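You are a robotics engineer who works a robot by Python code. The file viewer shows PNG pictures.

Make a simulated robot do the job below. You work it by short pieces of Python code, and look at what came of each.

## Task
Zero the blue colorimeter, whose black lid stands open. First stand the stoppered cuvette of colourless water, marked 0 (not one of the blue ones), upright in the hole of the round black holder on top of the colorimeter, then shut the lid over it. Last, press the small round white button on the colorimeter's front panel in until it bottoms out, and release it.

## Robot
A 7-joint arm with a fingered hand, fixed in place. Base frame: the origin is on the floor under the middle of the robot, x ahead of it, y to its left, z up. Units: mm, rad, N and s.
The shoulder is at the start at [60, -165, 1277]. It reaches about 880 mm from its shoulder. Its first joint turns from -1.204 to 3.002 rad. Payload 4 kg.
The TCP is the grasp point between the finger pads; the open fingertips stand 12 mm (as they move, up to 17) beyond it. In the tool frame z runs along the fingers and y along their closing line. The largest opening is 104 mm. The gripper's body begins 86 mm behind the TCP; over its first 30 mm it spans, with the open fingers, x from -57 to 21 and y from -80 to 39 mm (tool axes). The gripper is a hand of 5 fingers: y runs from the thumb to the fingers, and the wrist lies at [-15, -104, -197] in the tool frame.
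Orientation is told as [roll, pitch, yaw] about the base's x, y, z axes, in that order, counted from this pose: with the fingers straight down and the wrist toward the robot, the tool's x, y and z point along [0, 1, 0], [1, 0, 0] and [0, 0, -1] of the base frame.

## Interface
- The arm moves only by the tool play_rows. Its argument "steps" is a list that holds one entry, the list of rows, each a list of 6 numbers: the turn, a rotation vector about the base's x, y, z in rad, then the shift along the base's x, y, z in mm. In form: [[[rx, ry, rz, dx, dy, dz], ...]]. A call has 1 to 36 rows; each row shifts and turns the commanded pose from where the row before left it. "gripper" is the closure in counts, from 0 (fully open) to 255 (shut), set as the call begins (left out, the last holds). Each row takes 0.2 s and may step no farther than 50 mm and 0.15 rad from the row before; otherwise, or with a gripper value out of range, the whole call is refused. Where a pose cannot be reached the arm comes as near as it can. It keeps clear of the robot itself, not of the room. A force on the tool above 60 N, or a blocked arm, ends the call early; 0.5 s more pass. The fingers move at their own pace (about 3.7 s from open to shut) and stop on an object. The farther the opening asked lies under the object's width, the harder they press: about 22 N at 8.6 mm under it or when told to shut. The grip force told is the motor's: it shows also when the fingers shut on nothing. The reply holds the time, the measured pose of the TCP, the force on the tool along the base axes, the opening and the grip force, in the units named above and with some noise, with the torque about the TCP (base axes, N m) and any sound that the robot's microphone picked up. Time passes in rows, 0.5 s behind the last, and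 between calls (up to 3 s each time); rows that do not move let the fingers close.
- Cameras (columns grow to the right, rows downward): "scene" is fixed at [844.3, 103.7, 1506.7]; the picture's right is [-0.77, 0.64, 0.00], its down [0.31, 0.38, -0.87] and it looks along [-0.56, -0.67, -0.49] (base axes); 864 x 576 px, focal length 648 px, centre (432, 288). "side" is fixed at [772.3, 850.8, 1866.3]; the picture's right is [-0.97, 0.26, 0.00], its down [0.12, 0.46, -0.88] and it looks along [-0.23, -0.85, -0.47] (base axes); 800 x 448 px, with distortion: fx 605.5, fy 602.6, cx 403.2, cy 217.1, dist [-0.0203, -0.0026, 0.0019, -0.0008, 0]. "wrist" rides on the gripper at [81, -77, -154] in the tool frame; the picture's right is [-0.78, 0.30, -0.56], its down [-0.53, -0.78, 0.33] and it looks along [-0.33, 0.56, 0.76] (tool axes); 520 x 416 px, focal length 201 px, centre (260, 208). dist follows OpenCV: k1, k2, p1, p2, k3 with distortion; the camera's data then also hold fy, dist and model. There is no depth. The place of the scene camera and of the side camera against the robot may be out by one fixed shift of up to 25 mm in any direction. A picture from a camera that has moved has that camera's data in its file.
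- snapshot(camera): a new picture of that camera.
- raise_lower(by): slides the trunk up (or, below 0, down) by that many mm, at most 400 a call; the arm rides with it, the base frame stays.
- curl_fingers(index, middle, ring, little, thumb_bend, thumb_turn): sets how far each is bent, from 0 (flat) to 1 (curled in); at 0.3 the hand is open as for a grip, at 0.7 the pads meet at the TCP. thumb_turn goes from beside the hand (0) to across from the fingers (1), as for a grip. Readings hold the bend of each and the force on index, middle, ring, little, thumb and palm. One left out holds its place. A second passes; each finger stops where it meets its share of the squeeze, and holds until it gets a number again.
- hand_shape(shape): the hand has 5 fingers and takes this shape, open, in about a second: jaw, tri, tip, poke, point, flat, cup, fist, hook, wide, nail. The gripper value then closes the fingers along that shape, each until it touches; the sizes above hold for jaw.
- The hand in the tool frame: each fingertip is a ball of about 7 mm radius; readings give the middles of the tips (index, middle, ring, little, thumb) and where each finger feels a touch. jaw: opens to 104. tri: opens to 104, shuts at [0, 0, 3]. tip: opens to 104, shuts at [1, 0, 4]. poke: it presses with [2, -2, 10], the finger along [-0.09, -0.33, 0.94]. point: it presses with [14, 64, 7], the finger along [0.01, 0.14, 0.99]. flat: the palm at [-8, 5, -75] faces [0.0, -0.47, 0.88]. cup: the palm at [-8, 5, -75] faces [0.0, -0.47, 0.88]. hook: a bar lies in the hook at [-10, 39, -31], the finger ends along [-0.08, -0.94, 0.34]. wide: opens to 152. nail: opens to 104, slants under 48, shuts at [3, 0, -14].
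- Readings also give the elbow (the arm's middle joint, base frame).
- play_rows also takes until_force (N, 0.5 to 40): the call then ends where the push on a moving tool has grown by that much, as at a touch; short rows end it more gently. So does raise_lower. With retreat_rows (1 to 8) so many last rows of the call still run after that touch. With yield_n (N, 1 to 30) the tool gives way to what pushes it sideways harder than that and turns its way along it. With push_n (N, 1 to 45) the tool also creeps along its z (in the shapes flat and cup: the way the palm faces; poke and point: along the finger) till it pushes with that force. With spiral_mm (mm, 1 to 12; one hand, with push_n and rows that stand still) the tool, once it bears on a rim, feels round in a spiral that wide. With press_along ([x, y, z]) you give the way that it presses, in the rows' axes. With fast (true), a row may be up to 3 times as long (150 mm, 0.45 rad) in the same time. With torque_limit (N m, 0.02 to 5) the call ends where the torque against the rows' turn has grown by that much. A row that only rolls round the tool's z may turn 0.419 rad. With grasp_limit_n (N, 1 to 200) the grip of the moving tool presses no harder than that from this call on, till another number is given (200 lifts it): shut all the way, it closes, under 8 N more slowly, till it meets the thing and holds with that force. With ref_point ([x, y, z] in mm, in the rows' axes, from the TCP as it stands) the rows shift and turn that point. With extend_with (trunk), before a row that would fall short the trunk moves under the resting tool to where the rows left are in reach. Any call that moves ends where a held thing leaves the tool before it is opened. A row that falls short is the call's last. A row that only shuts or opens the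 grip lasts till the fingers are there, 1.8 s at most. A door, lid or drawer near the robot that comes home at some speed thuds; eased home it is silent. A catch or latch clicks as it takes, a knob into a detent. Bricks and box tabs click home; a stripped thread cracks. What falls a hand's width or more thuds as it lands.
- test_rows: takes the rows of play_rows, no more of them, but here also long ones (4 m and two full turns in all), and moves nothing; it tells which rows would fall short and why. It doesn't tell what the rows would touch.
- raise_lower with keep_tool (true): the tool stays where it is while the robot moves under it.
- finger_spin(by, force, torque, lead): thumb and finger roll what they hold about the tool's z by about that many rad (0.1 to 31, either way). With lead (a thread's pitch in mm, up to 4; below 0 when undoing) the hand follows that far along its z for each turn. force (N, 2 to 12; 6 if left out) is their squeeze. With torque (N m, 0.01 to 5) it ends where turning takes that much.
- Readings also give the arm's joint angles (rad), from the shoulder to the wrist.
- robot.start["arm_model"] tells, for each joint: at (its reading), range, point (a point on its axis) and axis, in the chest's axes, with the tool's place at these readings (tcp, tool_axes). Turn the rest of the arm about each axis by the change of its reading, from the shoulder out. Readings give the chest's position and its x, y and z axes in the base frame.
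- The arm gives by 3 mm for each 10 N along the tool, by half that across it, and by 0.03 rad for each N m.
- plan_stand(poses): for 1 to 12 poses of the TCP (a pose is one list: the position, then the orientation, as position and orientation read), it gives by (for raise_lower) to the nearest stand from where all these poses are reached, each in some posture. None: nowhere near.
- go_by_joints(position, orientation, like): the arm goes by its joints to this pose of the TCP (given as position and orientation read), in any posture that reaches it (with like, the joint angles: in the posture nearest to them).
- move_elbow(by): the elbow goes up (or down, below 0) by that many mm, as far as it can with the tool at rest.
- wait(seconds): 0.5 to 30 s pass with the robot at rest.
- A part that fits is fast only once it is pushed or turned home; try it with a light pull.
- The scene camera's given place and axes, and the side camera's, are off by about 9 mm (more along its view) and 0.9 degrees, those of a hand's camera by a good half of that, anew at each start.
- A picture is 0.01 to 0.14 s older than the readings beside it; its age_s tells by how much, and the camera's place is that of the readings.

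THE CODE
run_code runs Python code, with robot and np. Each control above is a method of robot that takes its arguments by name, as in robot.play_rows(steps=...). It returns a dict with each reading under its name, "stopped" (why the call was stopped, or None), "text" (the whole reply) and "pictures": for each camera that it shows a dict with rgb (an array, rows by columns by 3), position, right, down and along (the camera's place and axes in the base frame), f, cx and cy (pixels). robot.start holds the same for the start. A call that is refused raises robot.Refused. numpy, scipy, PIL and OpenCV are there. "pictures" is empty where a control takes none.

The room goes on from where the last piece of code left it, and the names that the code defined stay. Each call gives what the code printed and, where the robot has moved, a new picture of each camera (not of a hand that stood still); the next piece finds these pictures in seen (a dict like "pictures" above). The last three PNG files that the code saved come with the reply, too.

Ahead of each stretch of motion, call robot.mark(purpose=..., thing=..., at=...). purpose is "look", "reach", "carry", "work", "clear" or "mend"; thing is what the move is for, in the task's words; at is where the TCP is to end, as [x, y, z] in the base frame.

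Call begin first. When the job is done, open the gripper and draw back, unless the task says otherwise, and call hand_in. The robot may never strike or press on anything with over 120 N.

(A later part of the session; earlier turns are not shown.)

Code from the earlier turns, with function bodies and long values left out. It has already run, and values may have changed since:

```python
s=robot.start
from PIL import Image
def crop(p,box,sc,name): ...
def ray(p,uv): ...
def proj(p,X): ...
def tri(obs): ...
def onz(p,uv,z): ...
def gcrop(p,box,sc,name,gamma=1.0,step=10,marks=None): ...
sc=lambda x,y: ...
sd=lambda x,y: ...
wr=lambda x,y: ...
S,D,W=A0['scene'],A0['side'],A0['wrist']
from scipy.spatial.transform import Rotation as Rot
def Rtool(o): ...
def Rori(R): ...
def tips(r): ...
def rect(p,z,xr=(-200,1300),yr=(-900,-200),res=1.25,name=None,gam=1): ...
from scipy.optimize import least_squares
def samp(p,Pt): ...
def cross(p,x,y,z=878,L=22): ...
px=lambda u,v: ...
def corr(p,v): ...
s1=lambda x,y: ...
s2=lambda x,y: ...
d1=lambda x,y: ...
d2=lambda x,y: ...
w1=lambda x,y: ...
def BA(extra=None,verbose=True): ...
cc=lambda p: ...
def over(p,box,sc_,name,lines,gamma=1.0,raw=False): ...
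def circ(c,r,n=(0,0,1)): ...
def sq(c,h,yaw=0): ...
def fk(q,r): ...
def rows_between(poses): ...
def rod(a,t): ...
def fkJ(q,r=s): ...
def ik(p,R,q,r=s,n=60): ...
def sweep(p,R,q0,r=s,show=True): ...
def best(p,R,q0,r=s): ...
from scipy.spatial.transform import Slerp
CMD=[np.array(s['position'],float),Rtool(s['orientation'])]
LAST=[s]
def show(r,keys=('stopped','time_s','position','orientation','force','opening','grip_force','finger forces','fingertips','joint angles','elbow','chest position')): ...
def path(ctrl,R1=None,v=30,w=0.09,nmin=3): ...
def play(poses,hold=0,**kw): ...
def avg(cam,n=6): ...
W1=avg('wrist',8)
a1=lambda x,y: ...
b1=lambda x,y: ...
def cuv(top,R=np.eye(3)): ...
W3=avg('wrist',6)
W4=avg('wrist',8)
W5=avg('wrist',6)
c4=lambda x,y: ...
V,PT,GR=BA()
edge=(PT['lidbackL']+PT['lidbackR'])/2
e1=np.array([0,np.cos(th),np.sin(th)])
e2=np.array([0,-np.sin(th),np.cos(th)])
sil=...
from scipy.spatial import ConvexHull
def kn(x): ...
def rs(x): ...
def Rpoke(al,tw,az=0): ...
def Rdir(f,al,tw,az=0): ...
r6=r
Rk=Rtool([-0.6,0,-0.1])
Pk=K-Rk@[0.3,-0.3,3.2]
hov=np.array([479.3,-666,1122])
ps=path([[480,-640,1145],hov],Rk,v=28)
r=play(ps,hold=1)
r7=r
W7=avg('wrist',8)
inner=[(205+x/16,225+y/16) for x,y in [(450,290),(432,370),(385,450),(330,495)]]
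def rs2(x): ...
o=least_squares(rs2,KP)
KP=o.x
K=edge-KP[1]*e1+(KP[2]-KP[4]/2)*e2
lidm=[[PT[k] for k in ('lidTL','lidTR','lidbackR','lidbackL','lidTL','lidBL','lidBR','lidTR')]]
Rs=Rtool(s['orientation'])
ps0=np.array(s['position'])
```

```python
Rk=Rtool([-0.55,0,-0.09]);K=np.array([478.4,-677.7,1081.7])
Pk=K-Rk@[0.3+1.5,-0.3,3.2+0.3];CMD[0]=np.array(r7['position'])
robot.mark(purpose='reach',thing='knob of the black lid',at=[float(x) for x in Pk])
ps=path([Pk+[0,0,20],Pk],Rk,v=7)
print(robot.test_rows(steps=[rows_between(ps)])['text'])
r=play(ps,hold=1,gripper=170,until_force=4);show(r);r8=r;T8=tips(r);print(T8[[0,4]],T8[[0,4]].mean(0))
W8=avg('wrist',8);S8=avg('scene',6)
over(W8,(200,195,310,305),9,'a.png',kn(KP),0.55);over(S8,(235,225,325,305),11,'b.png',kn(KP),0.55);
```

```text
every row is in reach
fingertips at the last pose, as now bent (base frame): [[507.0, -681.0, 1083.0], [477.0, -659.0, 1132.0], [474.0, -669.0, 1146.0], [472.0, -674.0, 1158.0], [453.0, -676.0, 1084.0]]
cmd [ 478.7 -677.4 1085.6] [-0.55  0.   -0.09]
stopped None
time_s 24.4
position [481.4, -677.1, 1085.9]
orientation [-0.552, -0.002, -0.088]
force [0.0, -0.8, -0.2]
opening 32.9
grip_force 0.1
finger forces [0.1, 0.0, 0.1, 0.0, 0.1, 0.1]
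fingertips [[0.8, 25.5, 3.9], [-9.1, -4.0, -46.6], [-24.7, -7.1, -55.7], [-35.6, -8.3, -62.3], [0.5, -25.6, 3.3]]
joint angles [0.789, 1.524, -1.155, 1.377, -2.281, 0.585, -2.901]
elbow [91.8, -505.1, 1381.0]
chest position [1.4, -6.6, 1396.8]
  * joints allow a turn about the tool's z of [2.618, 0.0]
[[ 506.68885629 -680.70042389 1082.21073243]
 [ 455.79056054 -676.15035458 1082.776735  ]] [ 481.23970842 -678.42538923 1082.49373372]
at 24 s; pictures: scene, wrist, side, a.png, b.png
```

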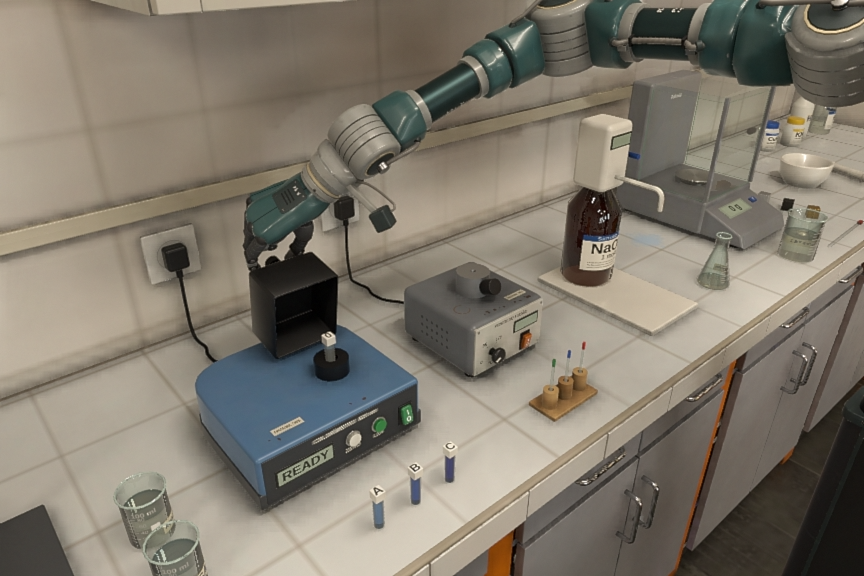

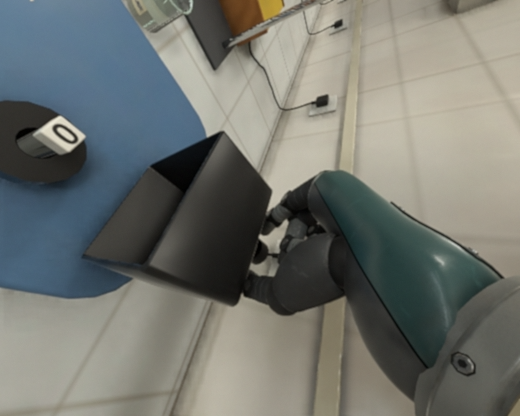

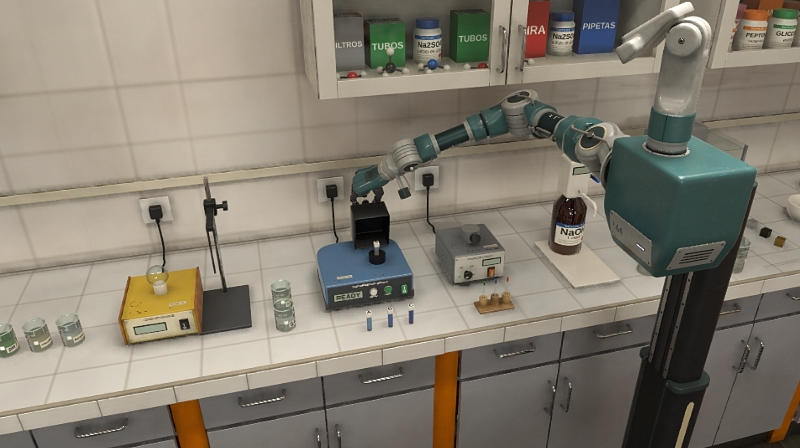

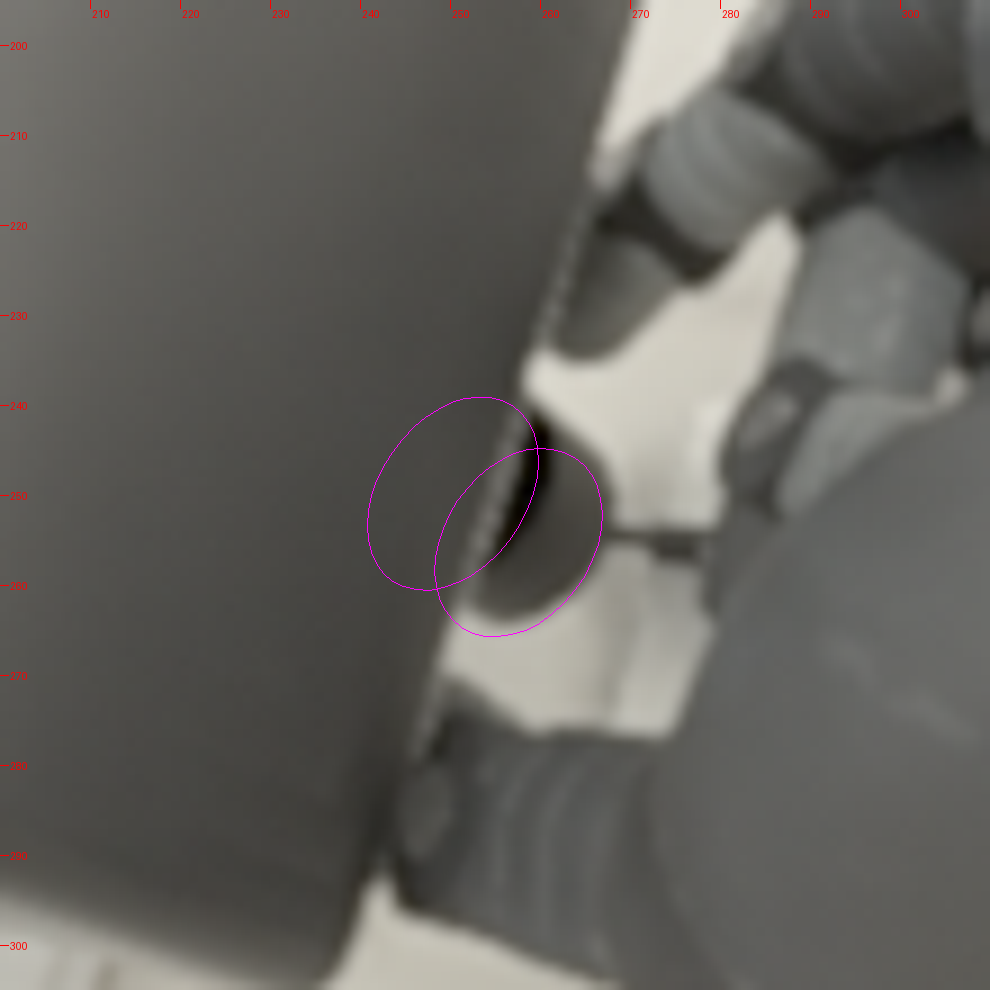

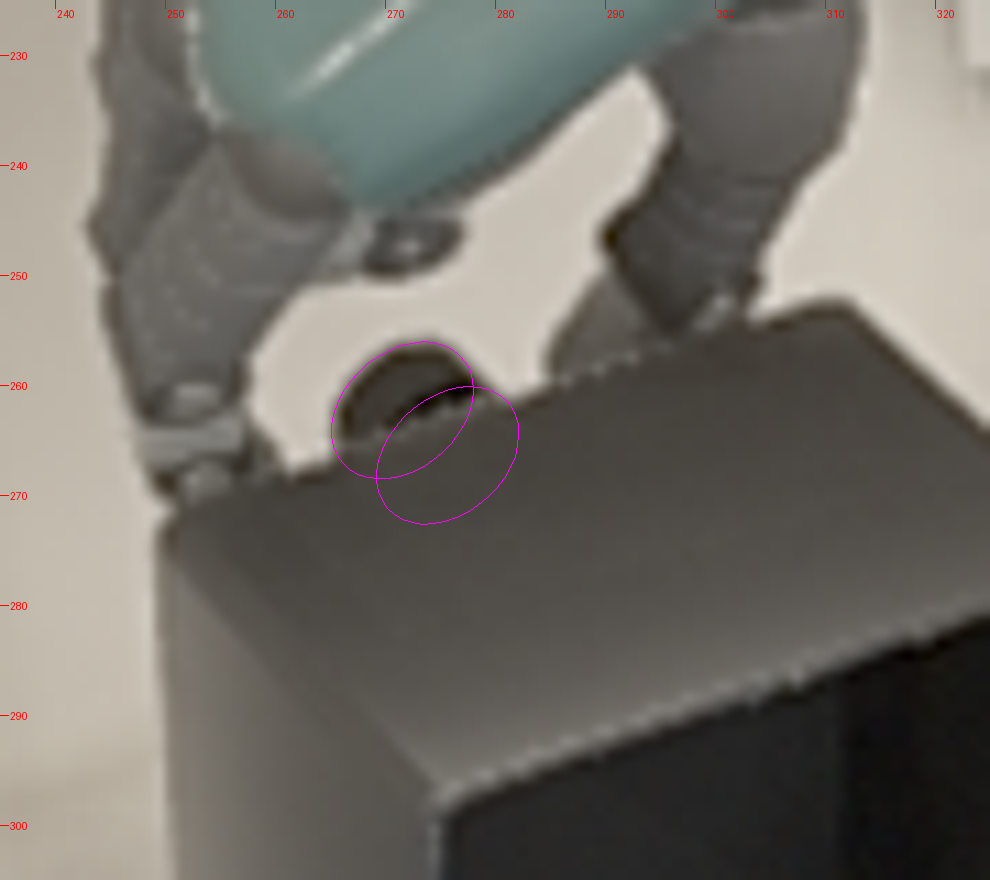

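```python
r=robot.play_rows(steps=[[[0,0,0,-1.6,0.2,-0.7],[0.]*6,[0.]*6,[0.]*6,[0.]*6]],gripper=255,grasp_limit_n=8);LAST[0]=r;show(r);r9=r
T9=tips(r);print(T9[[0,4]],T9[[0,4]].mean(0))
W9=avg('wrist',6);S9=avg('scene',6)
over(W9,(200,195,310,305),9,'a.png',kn(KP),0.55);over(S9,(235,225,325,305),11,'b.png',kn(KP),0.55);
```

```text
stopped None
time_s 25.9
position [479.8, -677.6, 1085.0]
orientation [-0.552, -0.004, -0.088]
force [2.4, -0.7, 0.0]
opening 13.8
grip_force 7.5
finger forces [8.9, 0.0, 0.0, 0.1, 6.6, 0.0]
fingertips [[0.0, 16.7, 5.0], [-9.1, -3.8, -51.8], [-25.6, -6.4, -58.8], [-36.1, -7.2, -65.3], [-0.1, -15.3, 2.9]]
joint angles [0.784, 1.531, -1.159, 1.382, -2.286, 0.578, -2.892]
elbow [88.3, -502.9, 1378.2]
chest position [4.1, -7.2, 1396.3]
  * mean force [1.06, -0.16, 0.02]
  * touch [[-1.5, 11.6, 4.5], None, None, None, [-0.5, -9.9, 3.0]]
  * joints allow a turn about the tool's z of [2.618, 0.0]
[[ 496.22177538 -681.68099938 1080.80944666]
 [ 464.42781993 -677.85586582 1082.52197404]] [ 480.32479766 -679.7684326  1081.66571035]
at 26 s; pictures: scene, wrist, side, a.png, b.png
```

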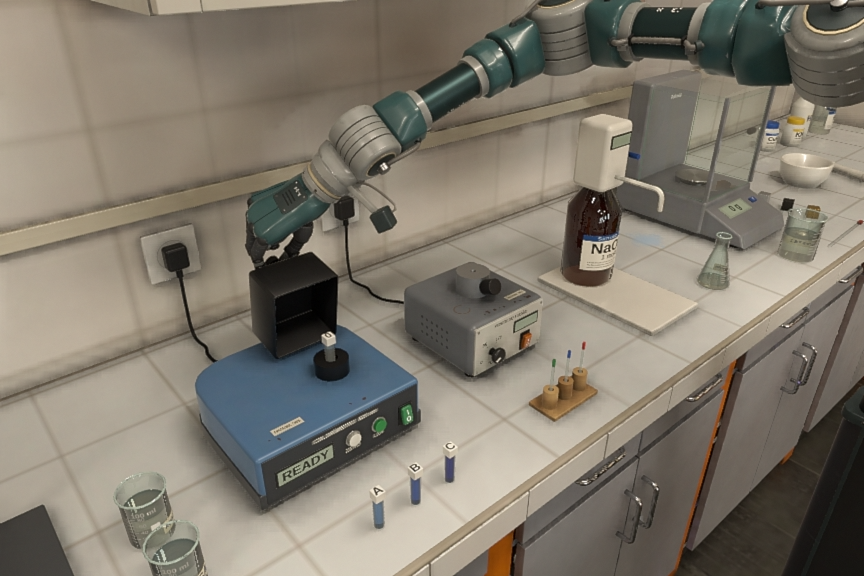

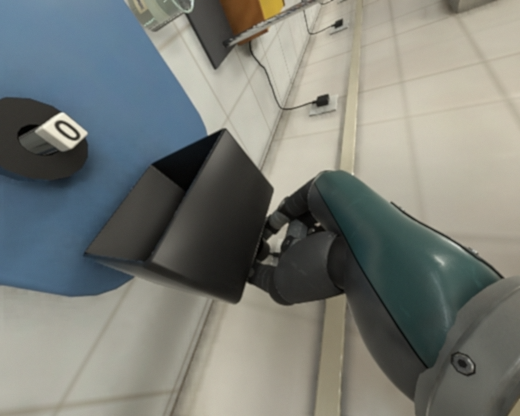

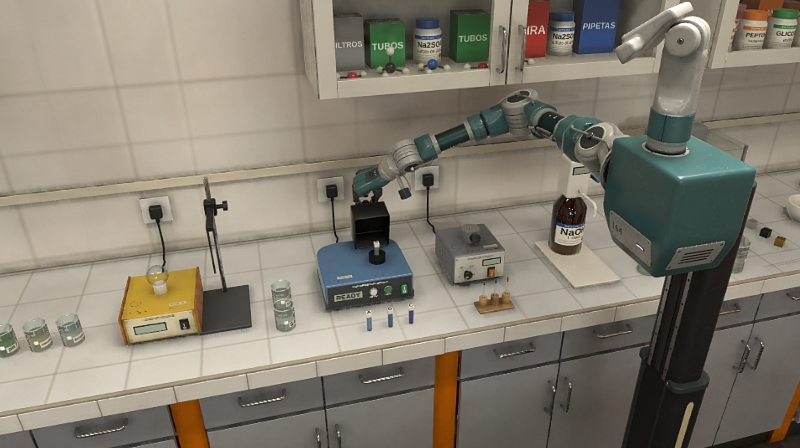

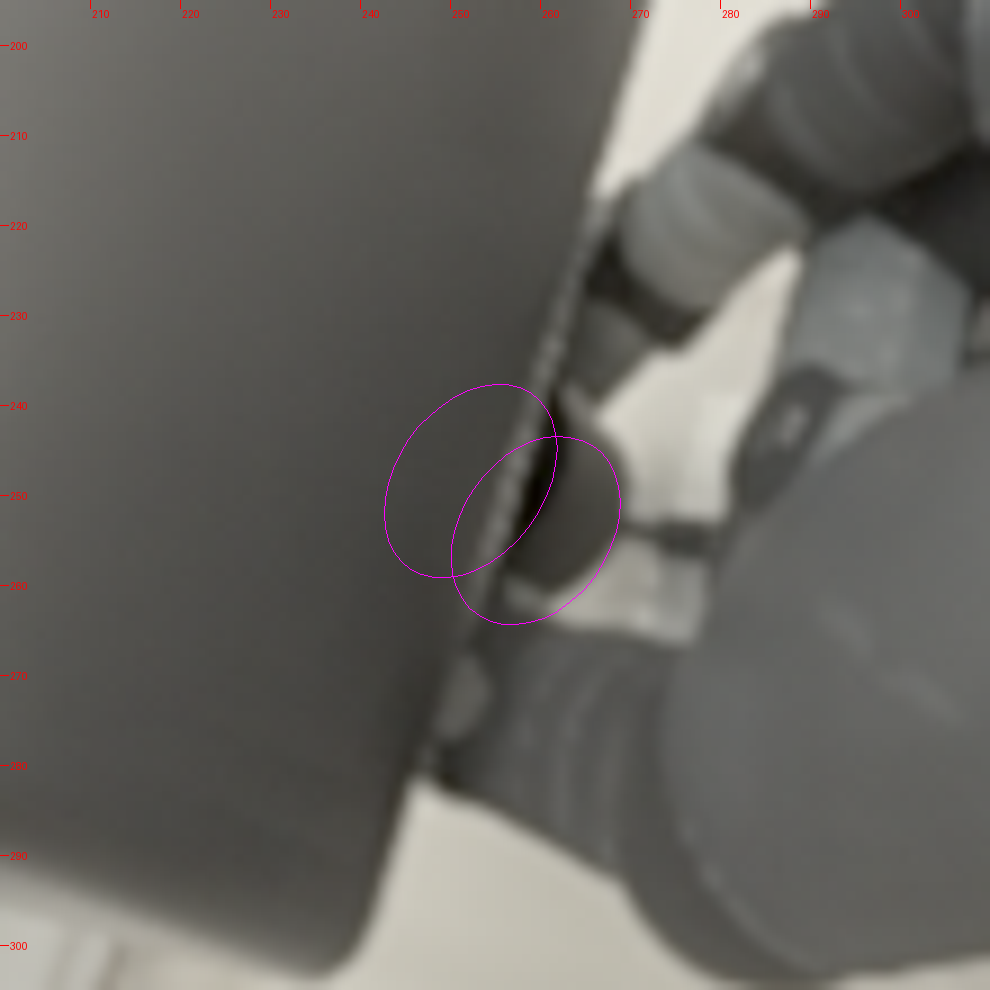

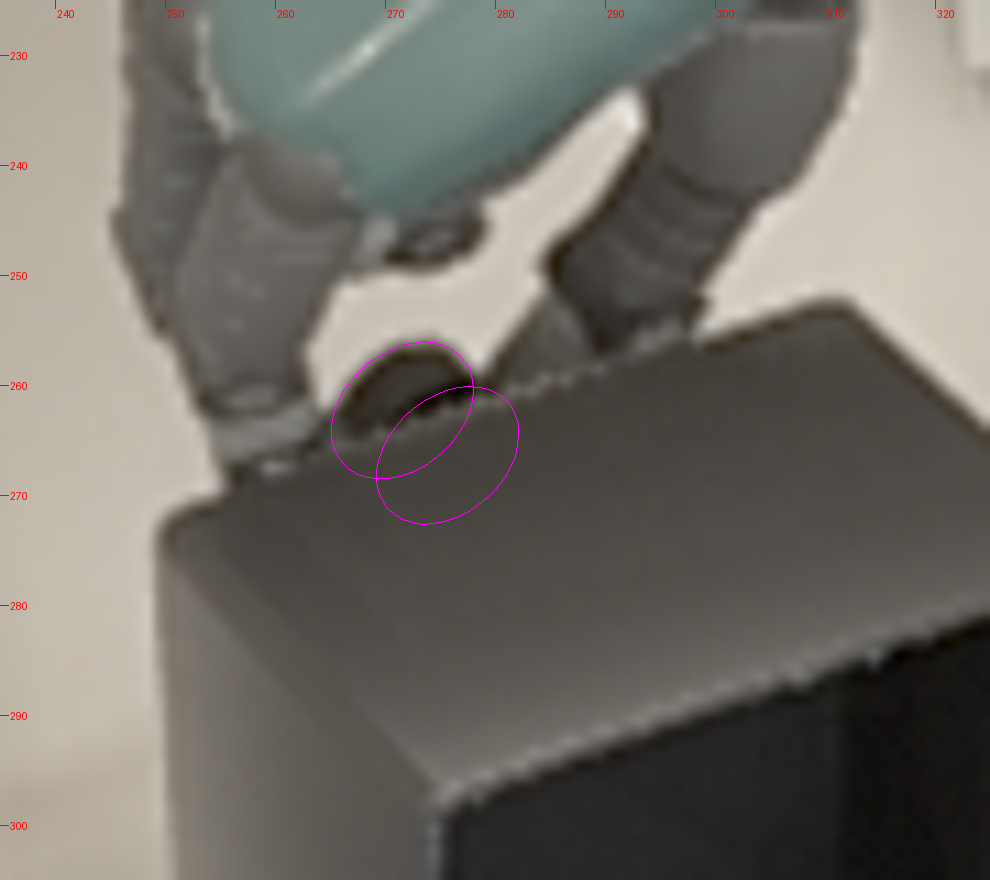

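```python
HG=np.array([479.5,-604.5,977.5]);R9=Rtool(r9['orientation']);g=np.array([-0.6,0.7,3.8]);P9=np.array(r9['position']);G9=P9+R9@g
u0=R9@np.array([-0.02,1,0.05]);u0/=np.linalg.norm(u0)
def lidpose(dg):
    a=np.radians(dg);Rx=rod([1,0,0],-a);R=Rx@rod(u0,a*0.93)@R9
    return HG+Rx@(G9-HG)-R@g,R
full=[lidpose(a) for a in np.linspace(0,82,22)]
print(robot.test_rows(steps=[rows_between(full)])['text'],full[-1][0],Rori(full[-1][1]))
robot.mark(purpose='work',thing='black lid, shut over the cuvette',at=[float(x) for x in lidpose(80)[0]])
r=play([lidpose(a) for a in [0,1.5,4.5,8.5,13,17.5,22,26.5,31,35.5,40,43.5,45]]);show(r);r10=r
S10=avg('scene',6);W10=avg('wrist',6)
def lidmod(dg):
    Rx=rod([1,0,0],-np.radians(dg));return [(np.array(L)-HG)@Rx.T+HG for L in lidm+kn(KP)]
over(S10,(240,240,380,390),7,'a.png',lidmod(45),0.55);over(W10,(60,130,310,330),5,'b.png',lidmod(45),0.55);
```

```text
would fall short: row 18, 19, 20, 21 (row 18: joint 5 at its end (1 is at the shoulder); short by 9.0 mm and 0.017 rad; another posture of the arm reaches the last pose; with extend_with the robot looks for a place from which the rows are in reach)
fingertips at the last pose, as now bent (base frame): [[496.0, -511.0, 1069.0], [467.0, -484.0, 1115.0], [462.0, -492.0, 1130.0], [460.0, -497.0, 1142.0], [464.0, -510.0, 1066.0]] [ 479.19108255 -508.67644187 1069.4865412 ] [-6.54431413e-01 -1.53570207e-01  2.64092137e-04]
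cmd [ 479.5 -581.3 1107.6] [-0.605 -0.103 -0.068]
stopped None
time_s 28.8
position [478.8, -580.4, 1107.7]
orientation [-0.608, -0.095, -0.069]
force [1.8, -1.0, -2.5]
opening 13.2
grip_force 7.7
finger forces [8.8, 0.0, 0.0, 0.0, 6.6, 0.1]
fingertips [[0.0, 16.7, 5.0], [-9.1, -2.4, -57.8], [-24.7, -4.1, -65.8], [-37.2, -5.0, -70.5], [-0.1, -15.3, 2.9]]
joint angles [0.752, 1.604, -1.159, 1.784, -2.704, 0.784, -2.405]
elbow [72.7, -505.4, 1395.3]
chest position [4.2, -7.1, 1396.4]
  * touch [[0.2, 12.5, 4.9], None, None, None, [-0.1, -9.3, 4.5]]
  * joints allow a turn about the tool's z of [0.175, -0.175]
at 29 s; pictures: scene, wrist, side, a.png, b.png
```

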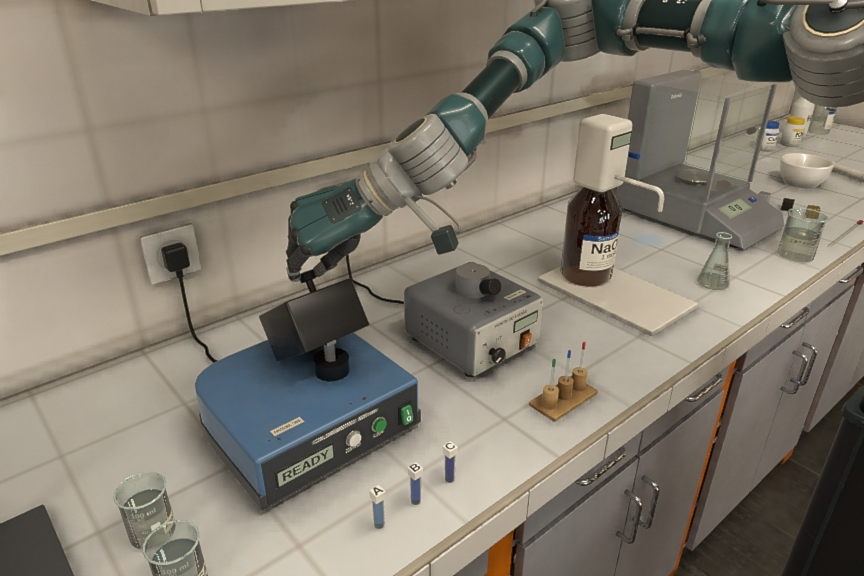

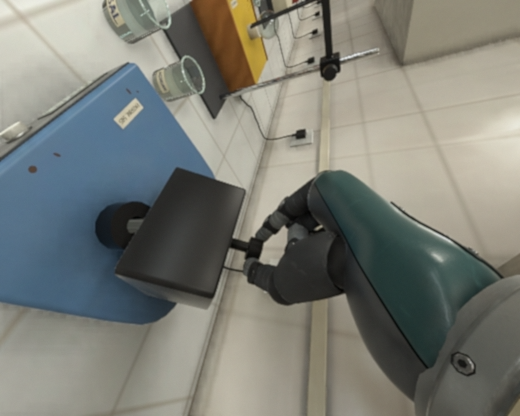

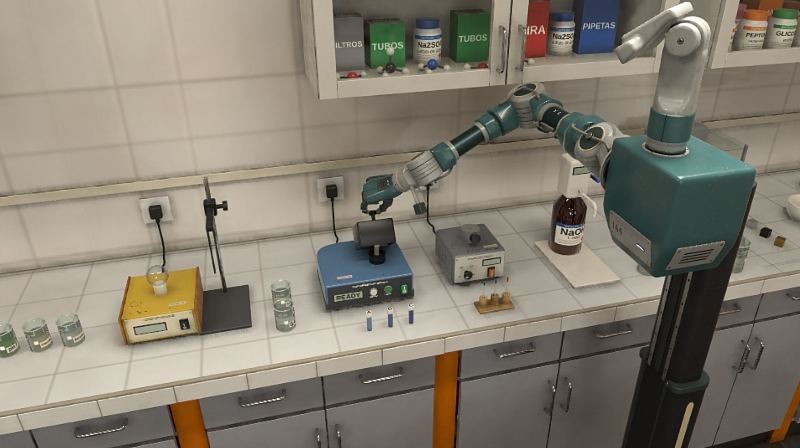

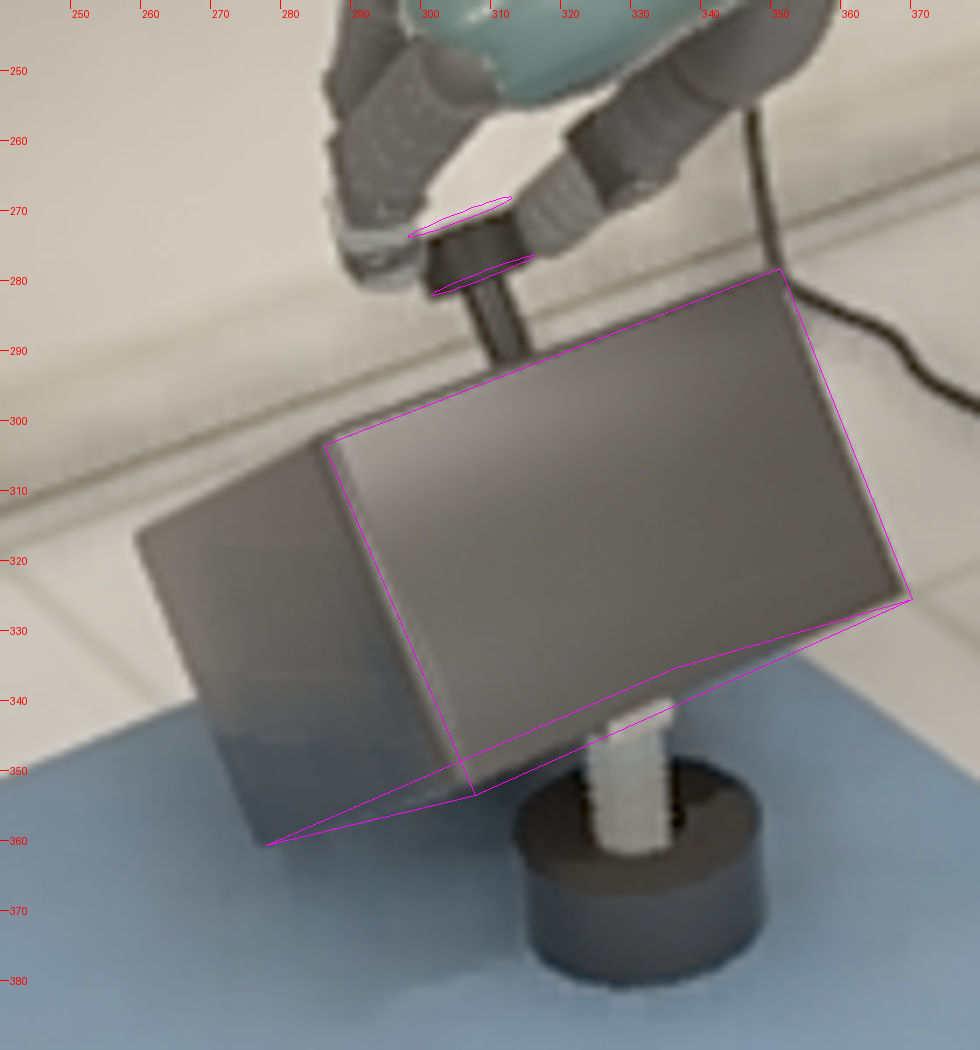

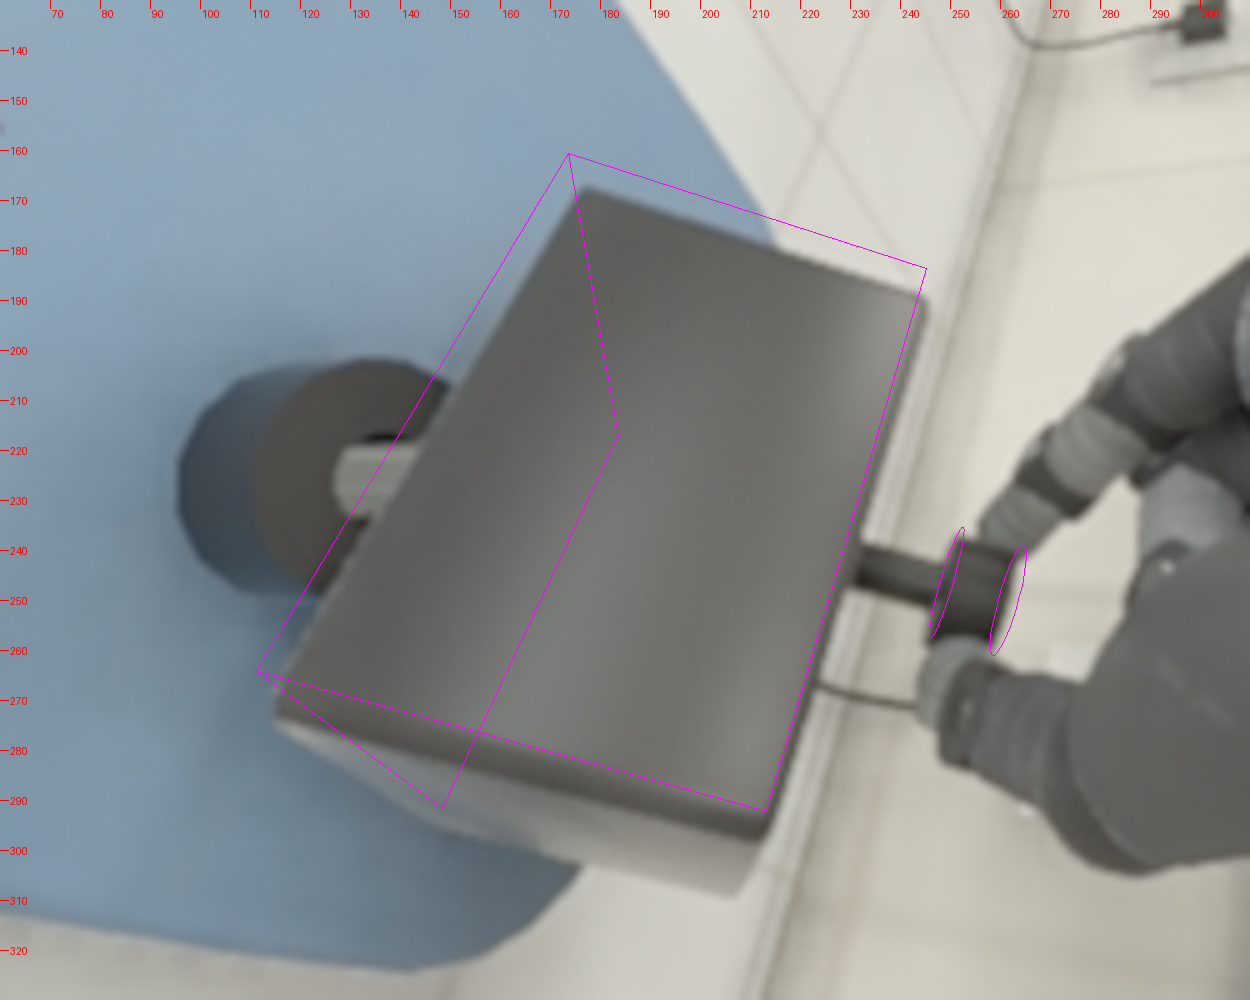

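```python
P10,R10=lidpose(45)
def lidpose2(dg,oe):
    a=np.radians(dg);Rx=rod([1,0,0],-a);f=min(1,(dg-45)/30)
    R=Slerp([0,1],Rot.from_matrix([R10,Rtool(oe)]))(f).as_matrix();v=Rx@(G9-HG);v=v*(1-1.6*min(1,(dg-45)/12)/np.linalg.norm(v))
    return HG+v-R@g+[0.5*f,0,0],R
for oe in ([-0.6,-0.1,-0.07],[-0.55,-0.08,-0.07],[-0.5,-0.08,-0.05],[-0.45,-0.08,-0.04]):
    full=[lidpose2(a,oe) for a in np.linspace(45,84,12)]
    print(oe,robot.test_rows(steps=[rows_between(full)])['text'].split('\n')[0][:120],ik(*full[-1],r10['joint angles'],r10,200)[0].round(2))
```

```text
[-0.6, -0.1, -0.07] every row is in reach [ 0.71  1.49 -1.2   1.89 -2.88  0.95 -2.22]
[-0.55, -0.08, -0.07] every row is in reach [ 0.72  1.5  -1.19  1.88 -2.8   0.91 -2.26]
[-0.5, -0.08, -0.05] every row is in reach [ 0.72  1.53 -1.19  1.86 -2.75  0.83 -2.28]
[-0.45, -0.08, -0.04] every row is in reach [ 0.72  1.55 -1.19  1.85 -2.69  0.76 -2.3 ]
at 29 s; pictures: scene, wrist, side
```

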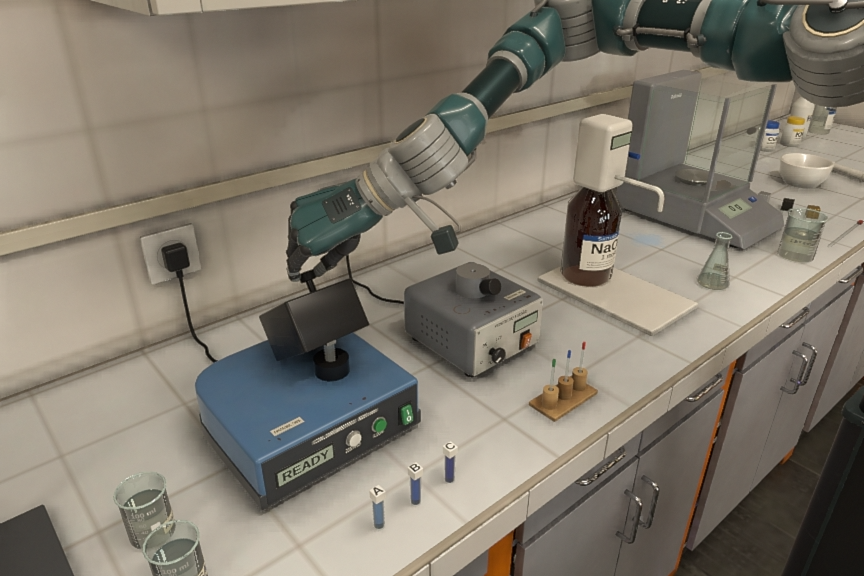

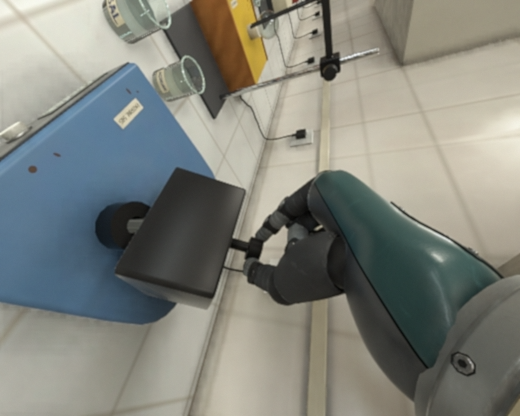

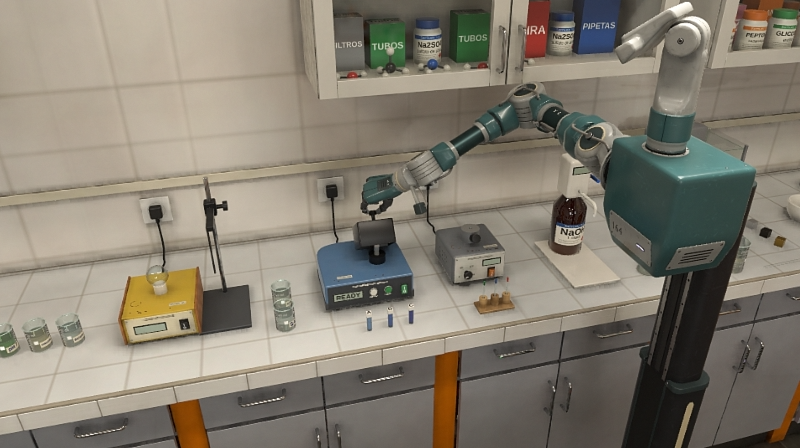

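```python
oe=[-0.53,-0.08,-0.06]
robot.mark(purpose='work',thing='black lid, shut over the cuvette',at=[float(x) for x in lidpose2(81,oe)[0]])
angs=list(np.linspace(45,77,16))+list(np.arange(78.2,85,1.0))
r=play([lidpose2(a,oe) for a in angs],until_force=4);show(r);r11=r
Gn=np.array(r['position'])+Rtool(r['orientation'])@g-HG;print(np.degrees(np.arctan2((G9-HG)[2],(G9-HG)[1])-np.arctan2(Gn[2],Gn[1])))
S11=avg('scene',6);W11=avg('wrist',6)
over(S11,(255,275,395,410),7,'a.png',[],0.55);over(W11,(90,130,310,330),5,'b.png',[],0.55);
```

```text
cmd [ 478.5 -508.7 1067.6] [-0.529 -0.076 -0.058]
stopped stopped in row 22: the force on the tool changed by as much as was asked; the commanded pose now lies on the row's line, as far along as the tool got
time_s 33.8
position [478.5, -508.7, 1067.6]
orientation [-0.529, -0.076, -0.058]
force [2.7, -1.4, 1.1]
opening 16.1
grip_force 7.8
finger forces [8.0, 0.0, 0.0, 0.0, 6.2, 0.1]
fingertips [[0.0, 16.4, 3.4], [-7.3, -2.5, -57.8], [-25.2, -4.2, -64.6], [-37.2, -5.0, -70.5], [-0.8, -14.6, 2.5]]
joint angles [0.712, 1.522, -1.171, 1.883, -2.761, 0.88, -2.286]
elbow [86.1, -505.0, 1375.0]
chest position [2.7, -4.7, 1395.7]
  * touch [[-1.2, 12.5, 5.6], None, None, None, [-1.7, -9.7, 3.0]]
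  * joints allow a turn about the tool's z of [0.175, -0.349]
  * heard thud
  * stopped in row 22 the force on the tool changed by as much as was asked; the commanded pose now lies on the row's line, as far along as the tool got
82.82803511268415
at 34 s; pictures: scene, wrist, side, a.png, b.png
```

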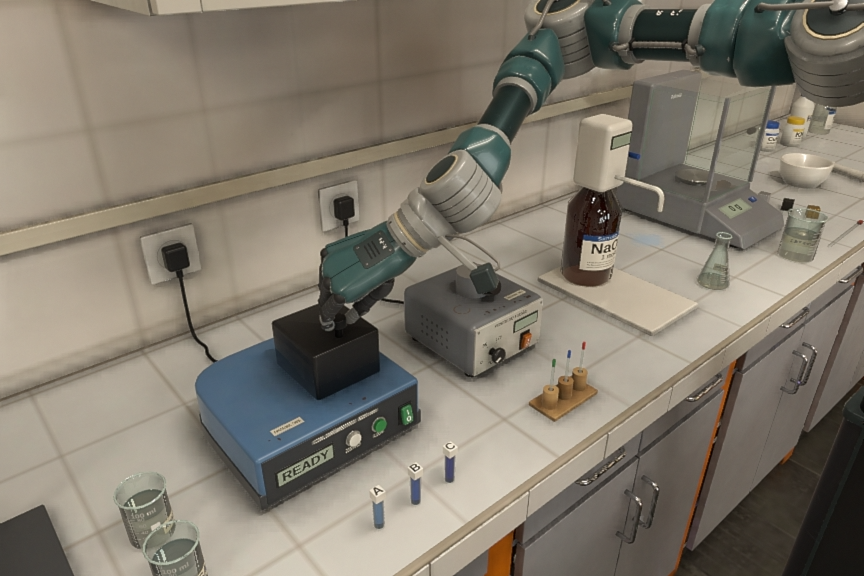

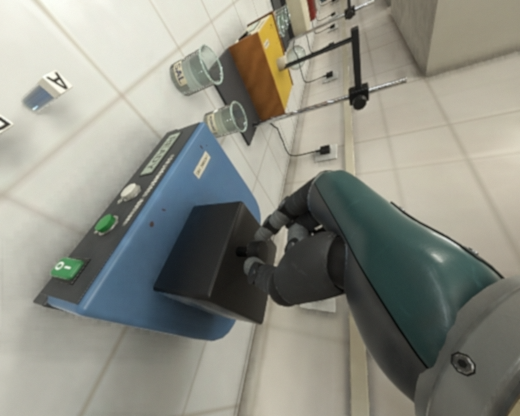

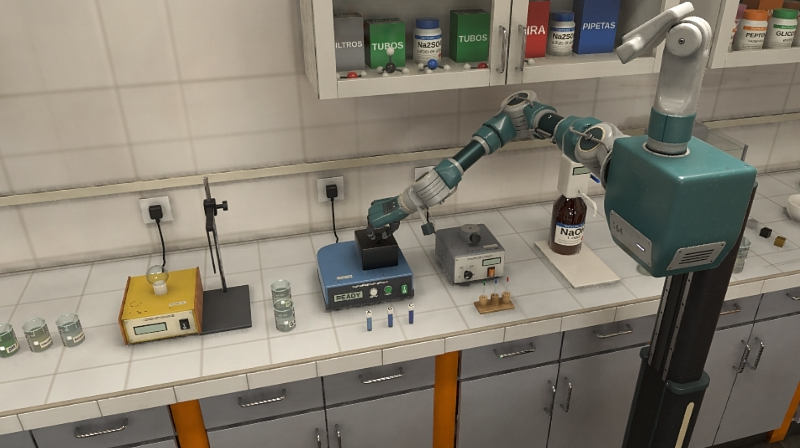

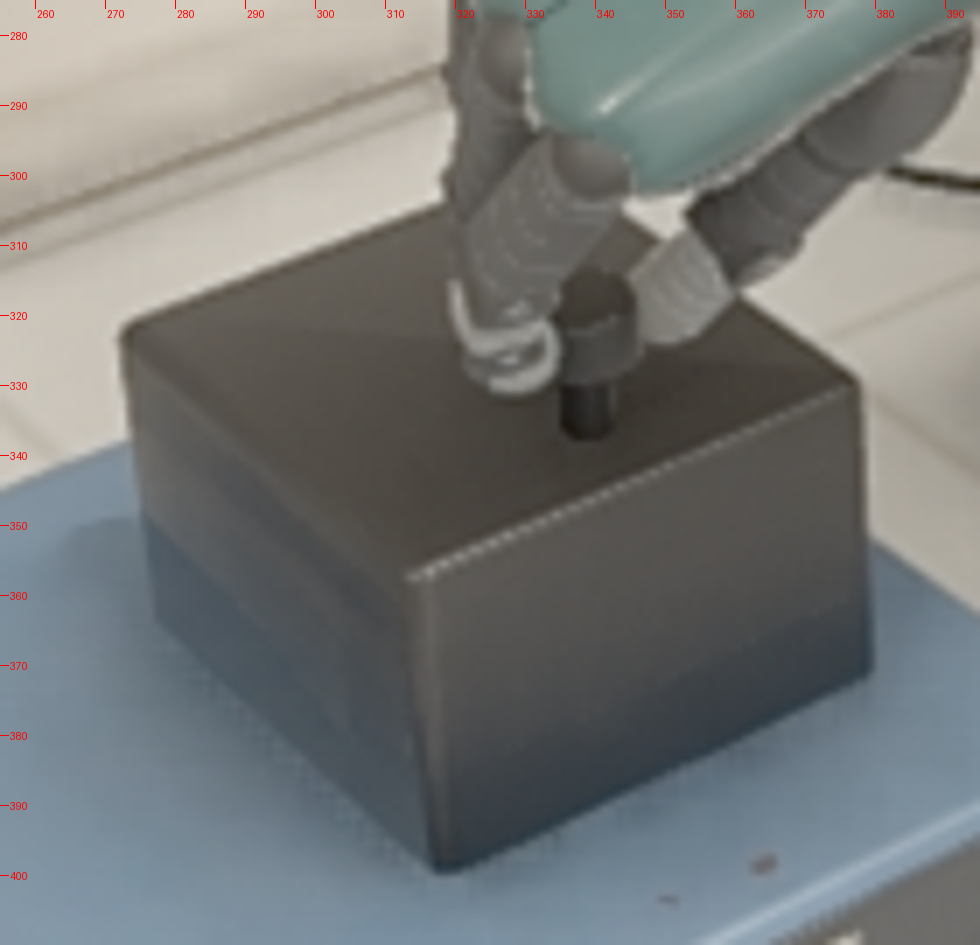

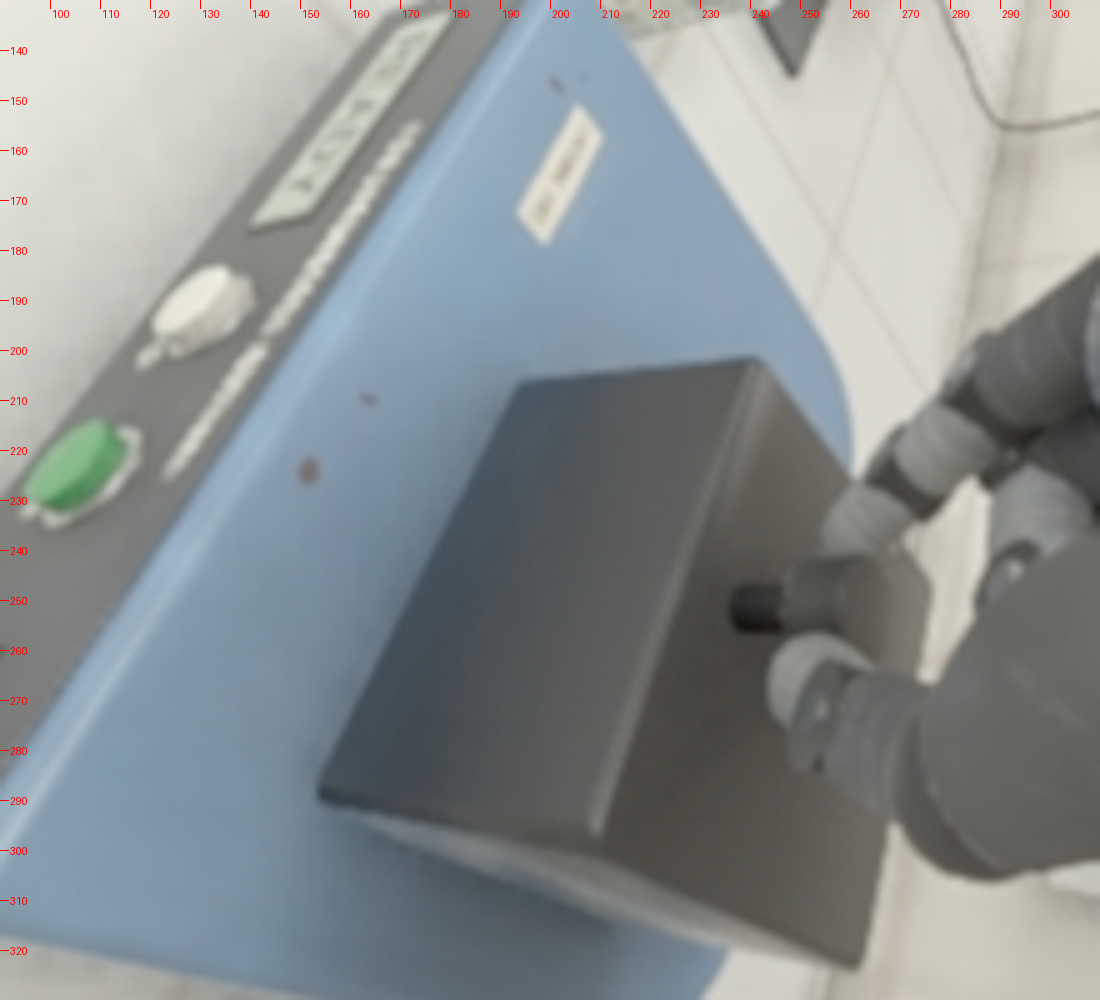

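```python
sa=lambda x,y:(255+x/7,275+y/7);wb=lambda x,y:(90+x/5,130+y/5)
Sc,Wc=cc(S11),cc(W11)
for nm,a,b in [('frontBotL',(438,879),(520,380)),('frontBotR',(875,673),(315,800)),('frontTopL',(410,582),(757,356)),('frontTopR',(862,378),(592,850)),('spot1',(764,864),(309,471)),('spot2',(668,900),(368,399))]:
    print(nm,tri([(Sc,sa(*a)),(Wc,wb(*b))]))
o_,d_=ray(Sc,sa(118,330));print('rearTopL',o_+d_*(526-o_[0])/d_[0])
o_,d_=ray(Sc,sa(155,622));print('rearBotL',o_+d_*(526-o_[0])/d_[0])
B=PT['white'].copy();ims=[]
for p in (S,W1,W3,W4,W5,W11):
    u=proj(cc(p),B).astype(int);ims.append(np.array(over(p,(u[0]-18,u[1]-18,u[0]+18,u[1]+18),11,'t.png',[circ(B,8.5,(0,1,0)),circ(B-[0,6,0],8.5,(0,1,0))],1.2)))
Image.fromarray(np.vstack([np.hstack(ims[:3]),np.hstack(ims[3:])])).save('t.png')
for dz in (-120,-170):
  rr=dict(r11);rr['chest position']=np.array(r11['chest position'])+[0,0,dz]
  for al,az,tw in [(0.55,-0.1,-0.42),(0.6,0,-0.4),(0.6,-0.1,-0.4),(0.6,-0.2,-0.37),(0.65,-0.1,-0.37),(0.65,-0.2,-0.35),(0.7,-0.15,-0.35),(0.7,-0.15,-0.4)]:
        R=Rpoke(al,tw,az);p=B-R@[2,-2,10];qq,ps_,e=ik(p,R,r11['joint angles'],rr,300)
        print(dz,al,az,tw,Rori(R).round(2),qq.round(2),'el',ps_[3].round(),'cam',(p+R@[81,-77,-154]).round())
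```

```text
frontBotL (array([ 528.2, -496.4,  975.1]), [0.6, 0.6])
frontBotR (array([ 431.4, -496. ,  975.7]), [0.3, 0.3])
frontTopL (array([ 528. , -496.2, 1041.1]), [0.0, 0.0])
frontTopR (array([ 431.1, -495.6, 1042.7]), [0.2, 0.2])
spot1 (array([ 481.2, -462.1,  975.7]), [0.0, 0.0])
spot2 (array([ 500. , -465. ,  975.4]), [0.1, 0.1])
rearTopL [ 526.         -604.27173946 1039.88425979]
rearBotL [ 526.         -606.08812177  971.04167425]
-120 0.55 -0.1 -0.42 [-0.8   0.18  0.43] [ 0.77  1.38 -1.2   1.93 -2.78  0.93 -2.88] el [ 124. -495. 1220.] cam [ 381. -312. 1007.]
-120 0.6 0 -0.4 [-0.78  0.11  0.49] [ 0.74  1.43 -1.21  1.94 -2.84  0.78 -2.81] el [ 109. -499. 1232.] cam [ 369. -324. 1005.]
-120 0.6 -0.1 -0.4 [-0.76  0.14  0.43] [ 0.77  1.4  -1.2   1.92 -2.76  0.88 -2.85] el [ 120. -497. 1225.] cam [ 381. -315. 1011.]
-120 0.6 -0.2 -0.37 [-0.75  0.16  0.34] [ 0.79  1.35 -1.19  1.91 -2.74  0.99 -2.82] el [ 130. -493. 1216.] cam [ 394. -304. 1014.]
-120 0.65 -0.1 -0.37 [-0.73  0.1   0.42] [ 0.76  1.41 -1.19  1.92 -2.76  0.84 -2.8 ] el [ 115. -498. 1228.] cam [ 381. -316. 1014.]
-120 0.65 -0.2 -0.35 [-0.71  0.12  0.34] [ 0.78  1.38 -1.18  1.91 -2.72  0.94 -2.79] el [ 125. -495. 1221.] cam [ 393. -307. 1018.]
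-120 0.7 -0.15 -0.35 [-0.68  0.08  0.38] [ 0.77  1.41 -1.18  1.91 -2.71  0.84 -2.78] el [ 116. -498. 1229.] cam [ 386. -315. 1021.]
-120 0.7 -0.15 -0.4 [-0.66  0.12  0.41] [ 0.78  1.41 -1.18  1.89 -2.62  0.82 -2.88] el [ 116. -498. 1230.] cam [ 385. -320. 1026.]
-170 0.55 -0.1 -0.42 [-0.8   0.18  0.43] [ 0.83  1.43 -1.14  1.99 -2.65  0.99 -2.98] el [ 115. -499. 1187.] cam [ 381. -312. 1007.]
-170 0.6 0 -0.4 [-0.78  0.11  0.49] [ 0.8   1.49 -1.14  2.01 -2.68  0.83 -2.94] el [  98. -503. 1200.] cam [ 369. -324. 1005.]
-170 0.6 -0.1 -0.4 [-0.76  0.14  0.43] [ 0.83  1.45 -1.13  1.99 -2.62  0.94 -2.96] el [ 110. -500. 1191.] cam [ 381. -315. 1011.]
-170 0.6 -0.2 -0.37 [-0.75  0.16  0.34] [ 0.85  1.4  -1.13  1.97 -2.62  1.05 -2.92] el [ 122. -497. 1183.] cam [ 394. -304. 1014.]
-170 0.65 -0.1 -0.37 [-0.73  0.1   0.42] [ 0.82  1.47 -1.13  1.99 -2.62  0.9  -2.91] el [ 105. -502. 1195.] cam [ 381. -316. 1014.]
-170 0.65 -0.2 -0.35 [-0.71  0.12  0.34] [ 0.84  1.43 -1.12  1.97 -2.59  1.   -2.89] el [ 116. -499. 1187.] cam [ 393. -307. 1018.]
-170 0.7 -0.15 -0.35 [-0.68  0.08  0.38] [ 0.83  1.47 -1.12  1.97 -2.57  0.9  -2.89] el [ 106. -501. 1195.] cam [ 386. -315. 1021.]
-170 0.7 -0.15 -0.4 [-0.66  0.12  0.41] [ 0.84  1.46 -1.11  1.95 -2.49  0.9  -2.98] el [ 107. -501. 1196.] cam [ 385. -320. 1026.]
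at 34 s; pictures: t.png
```

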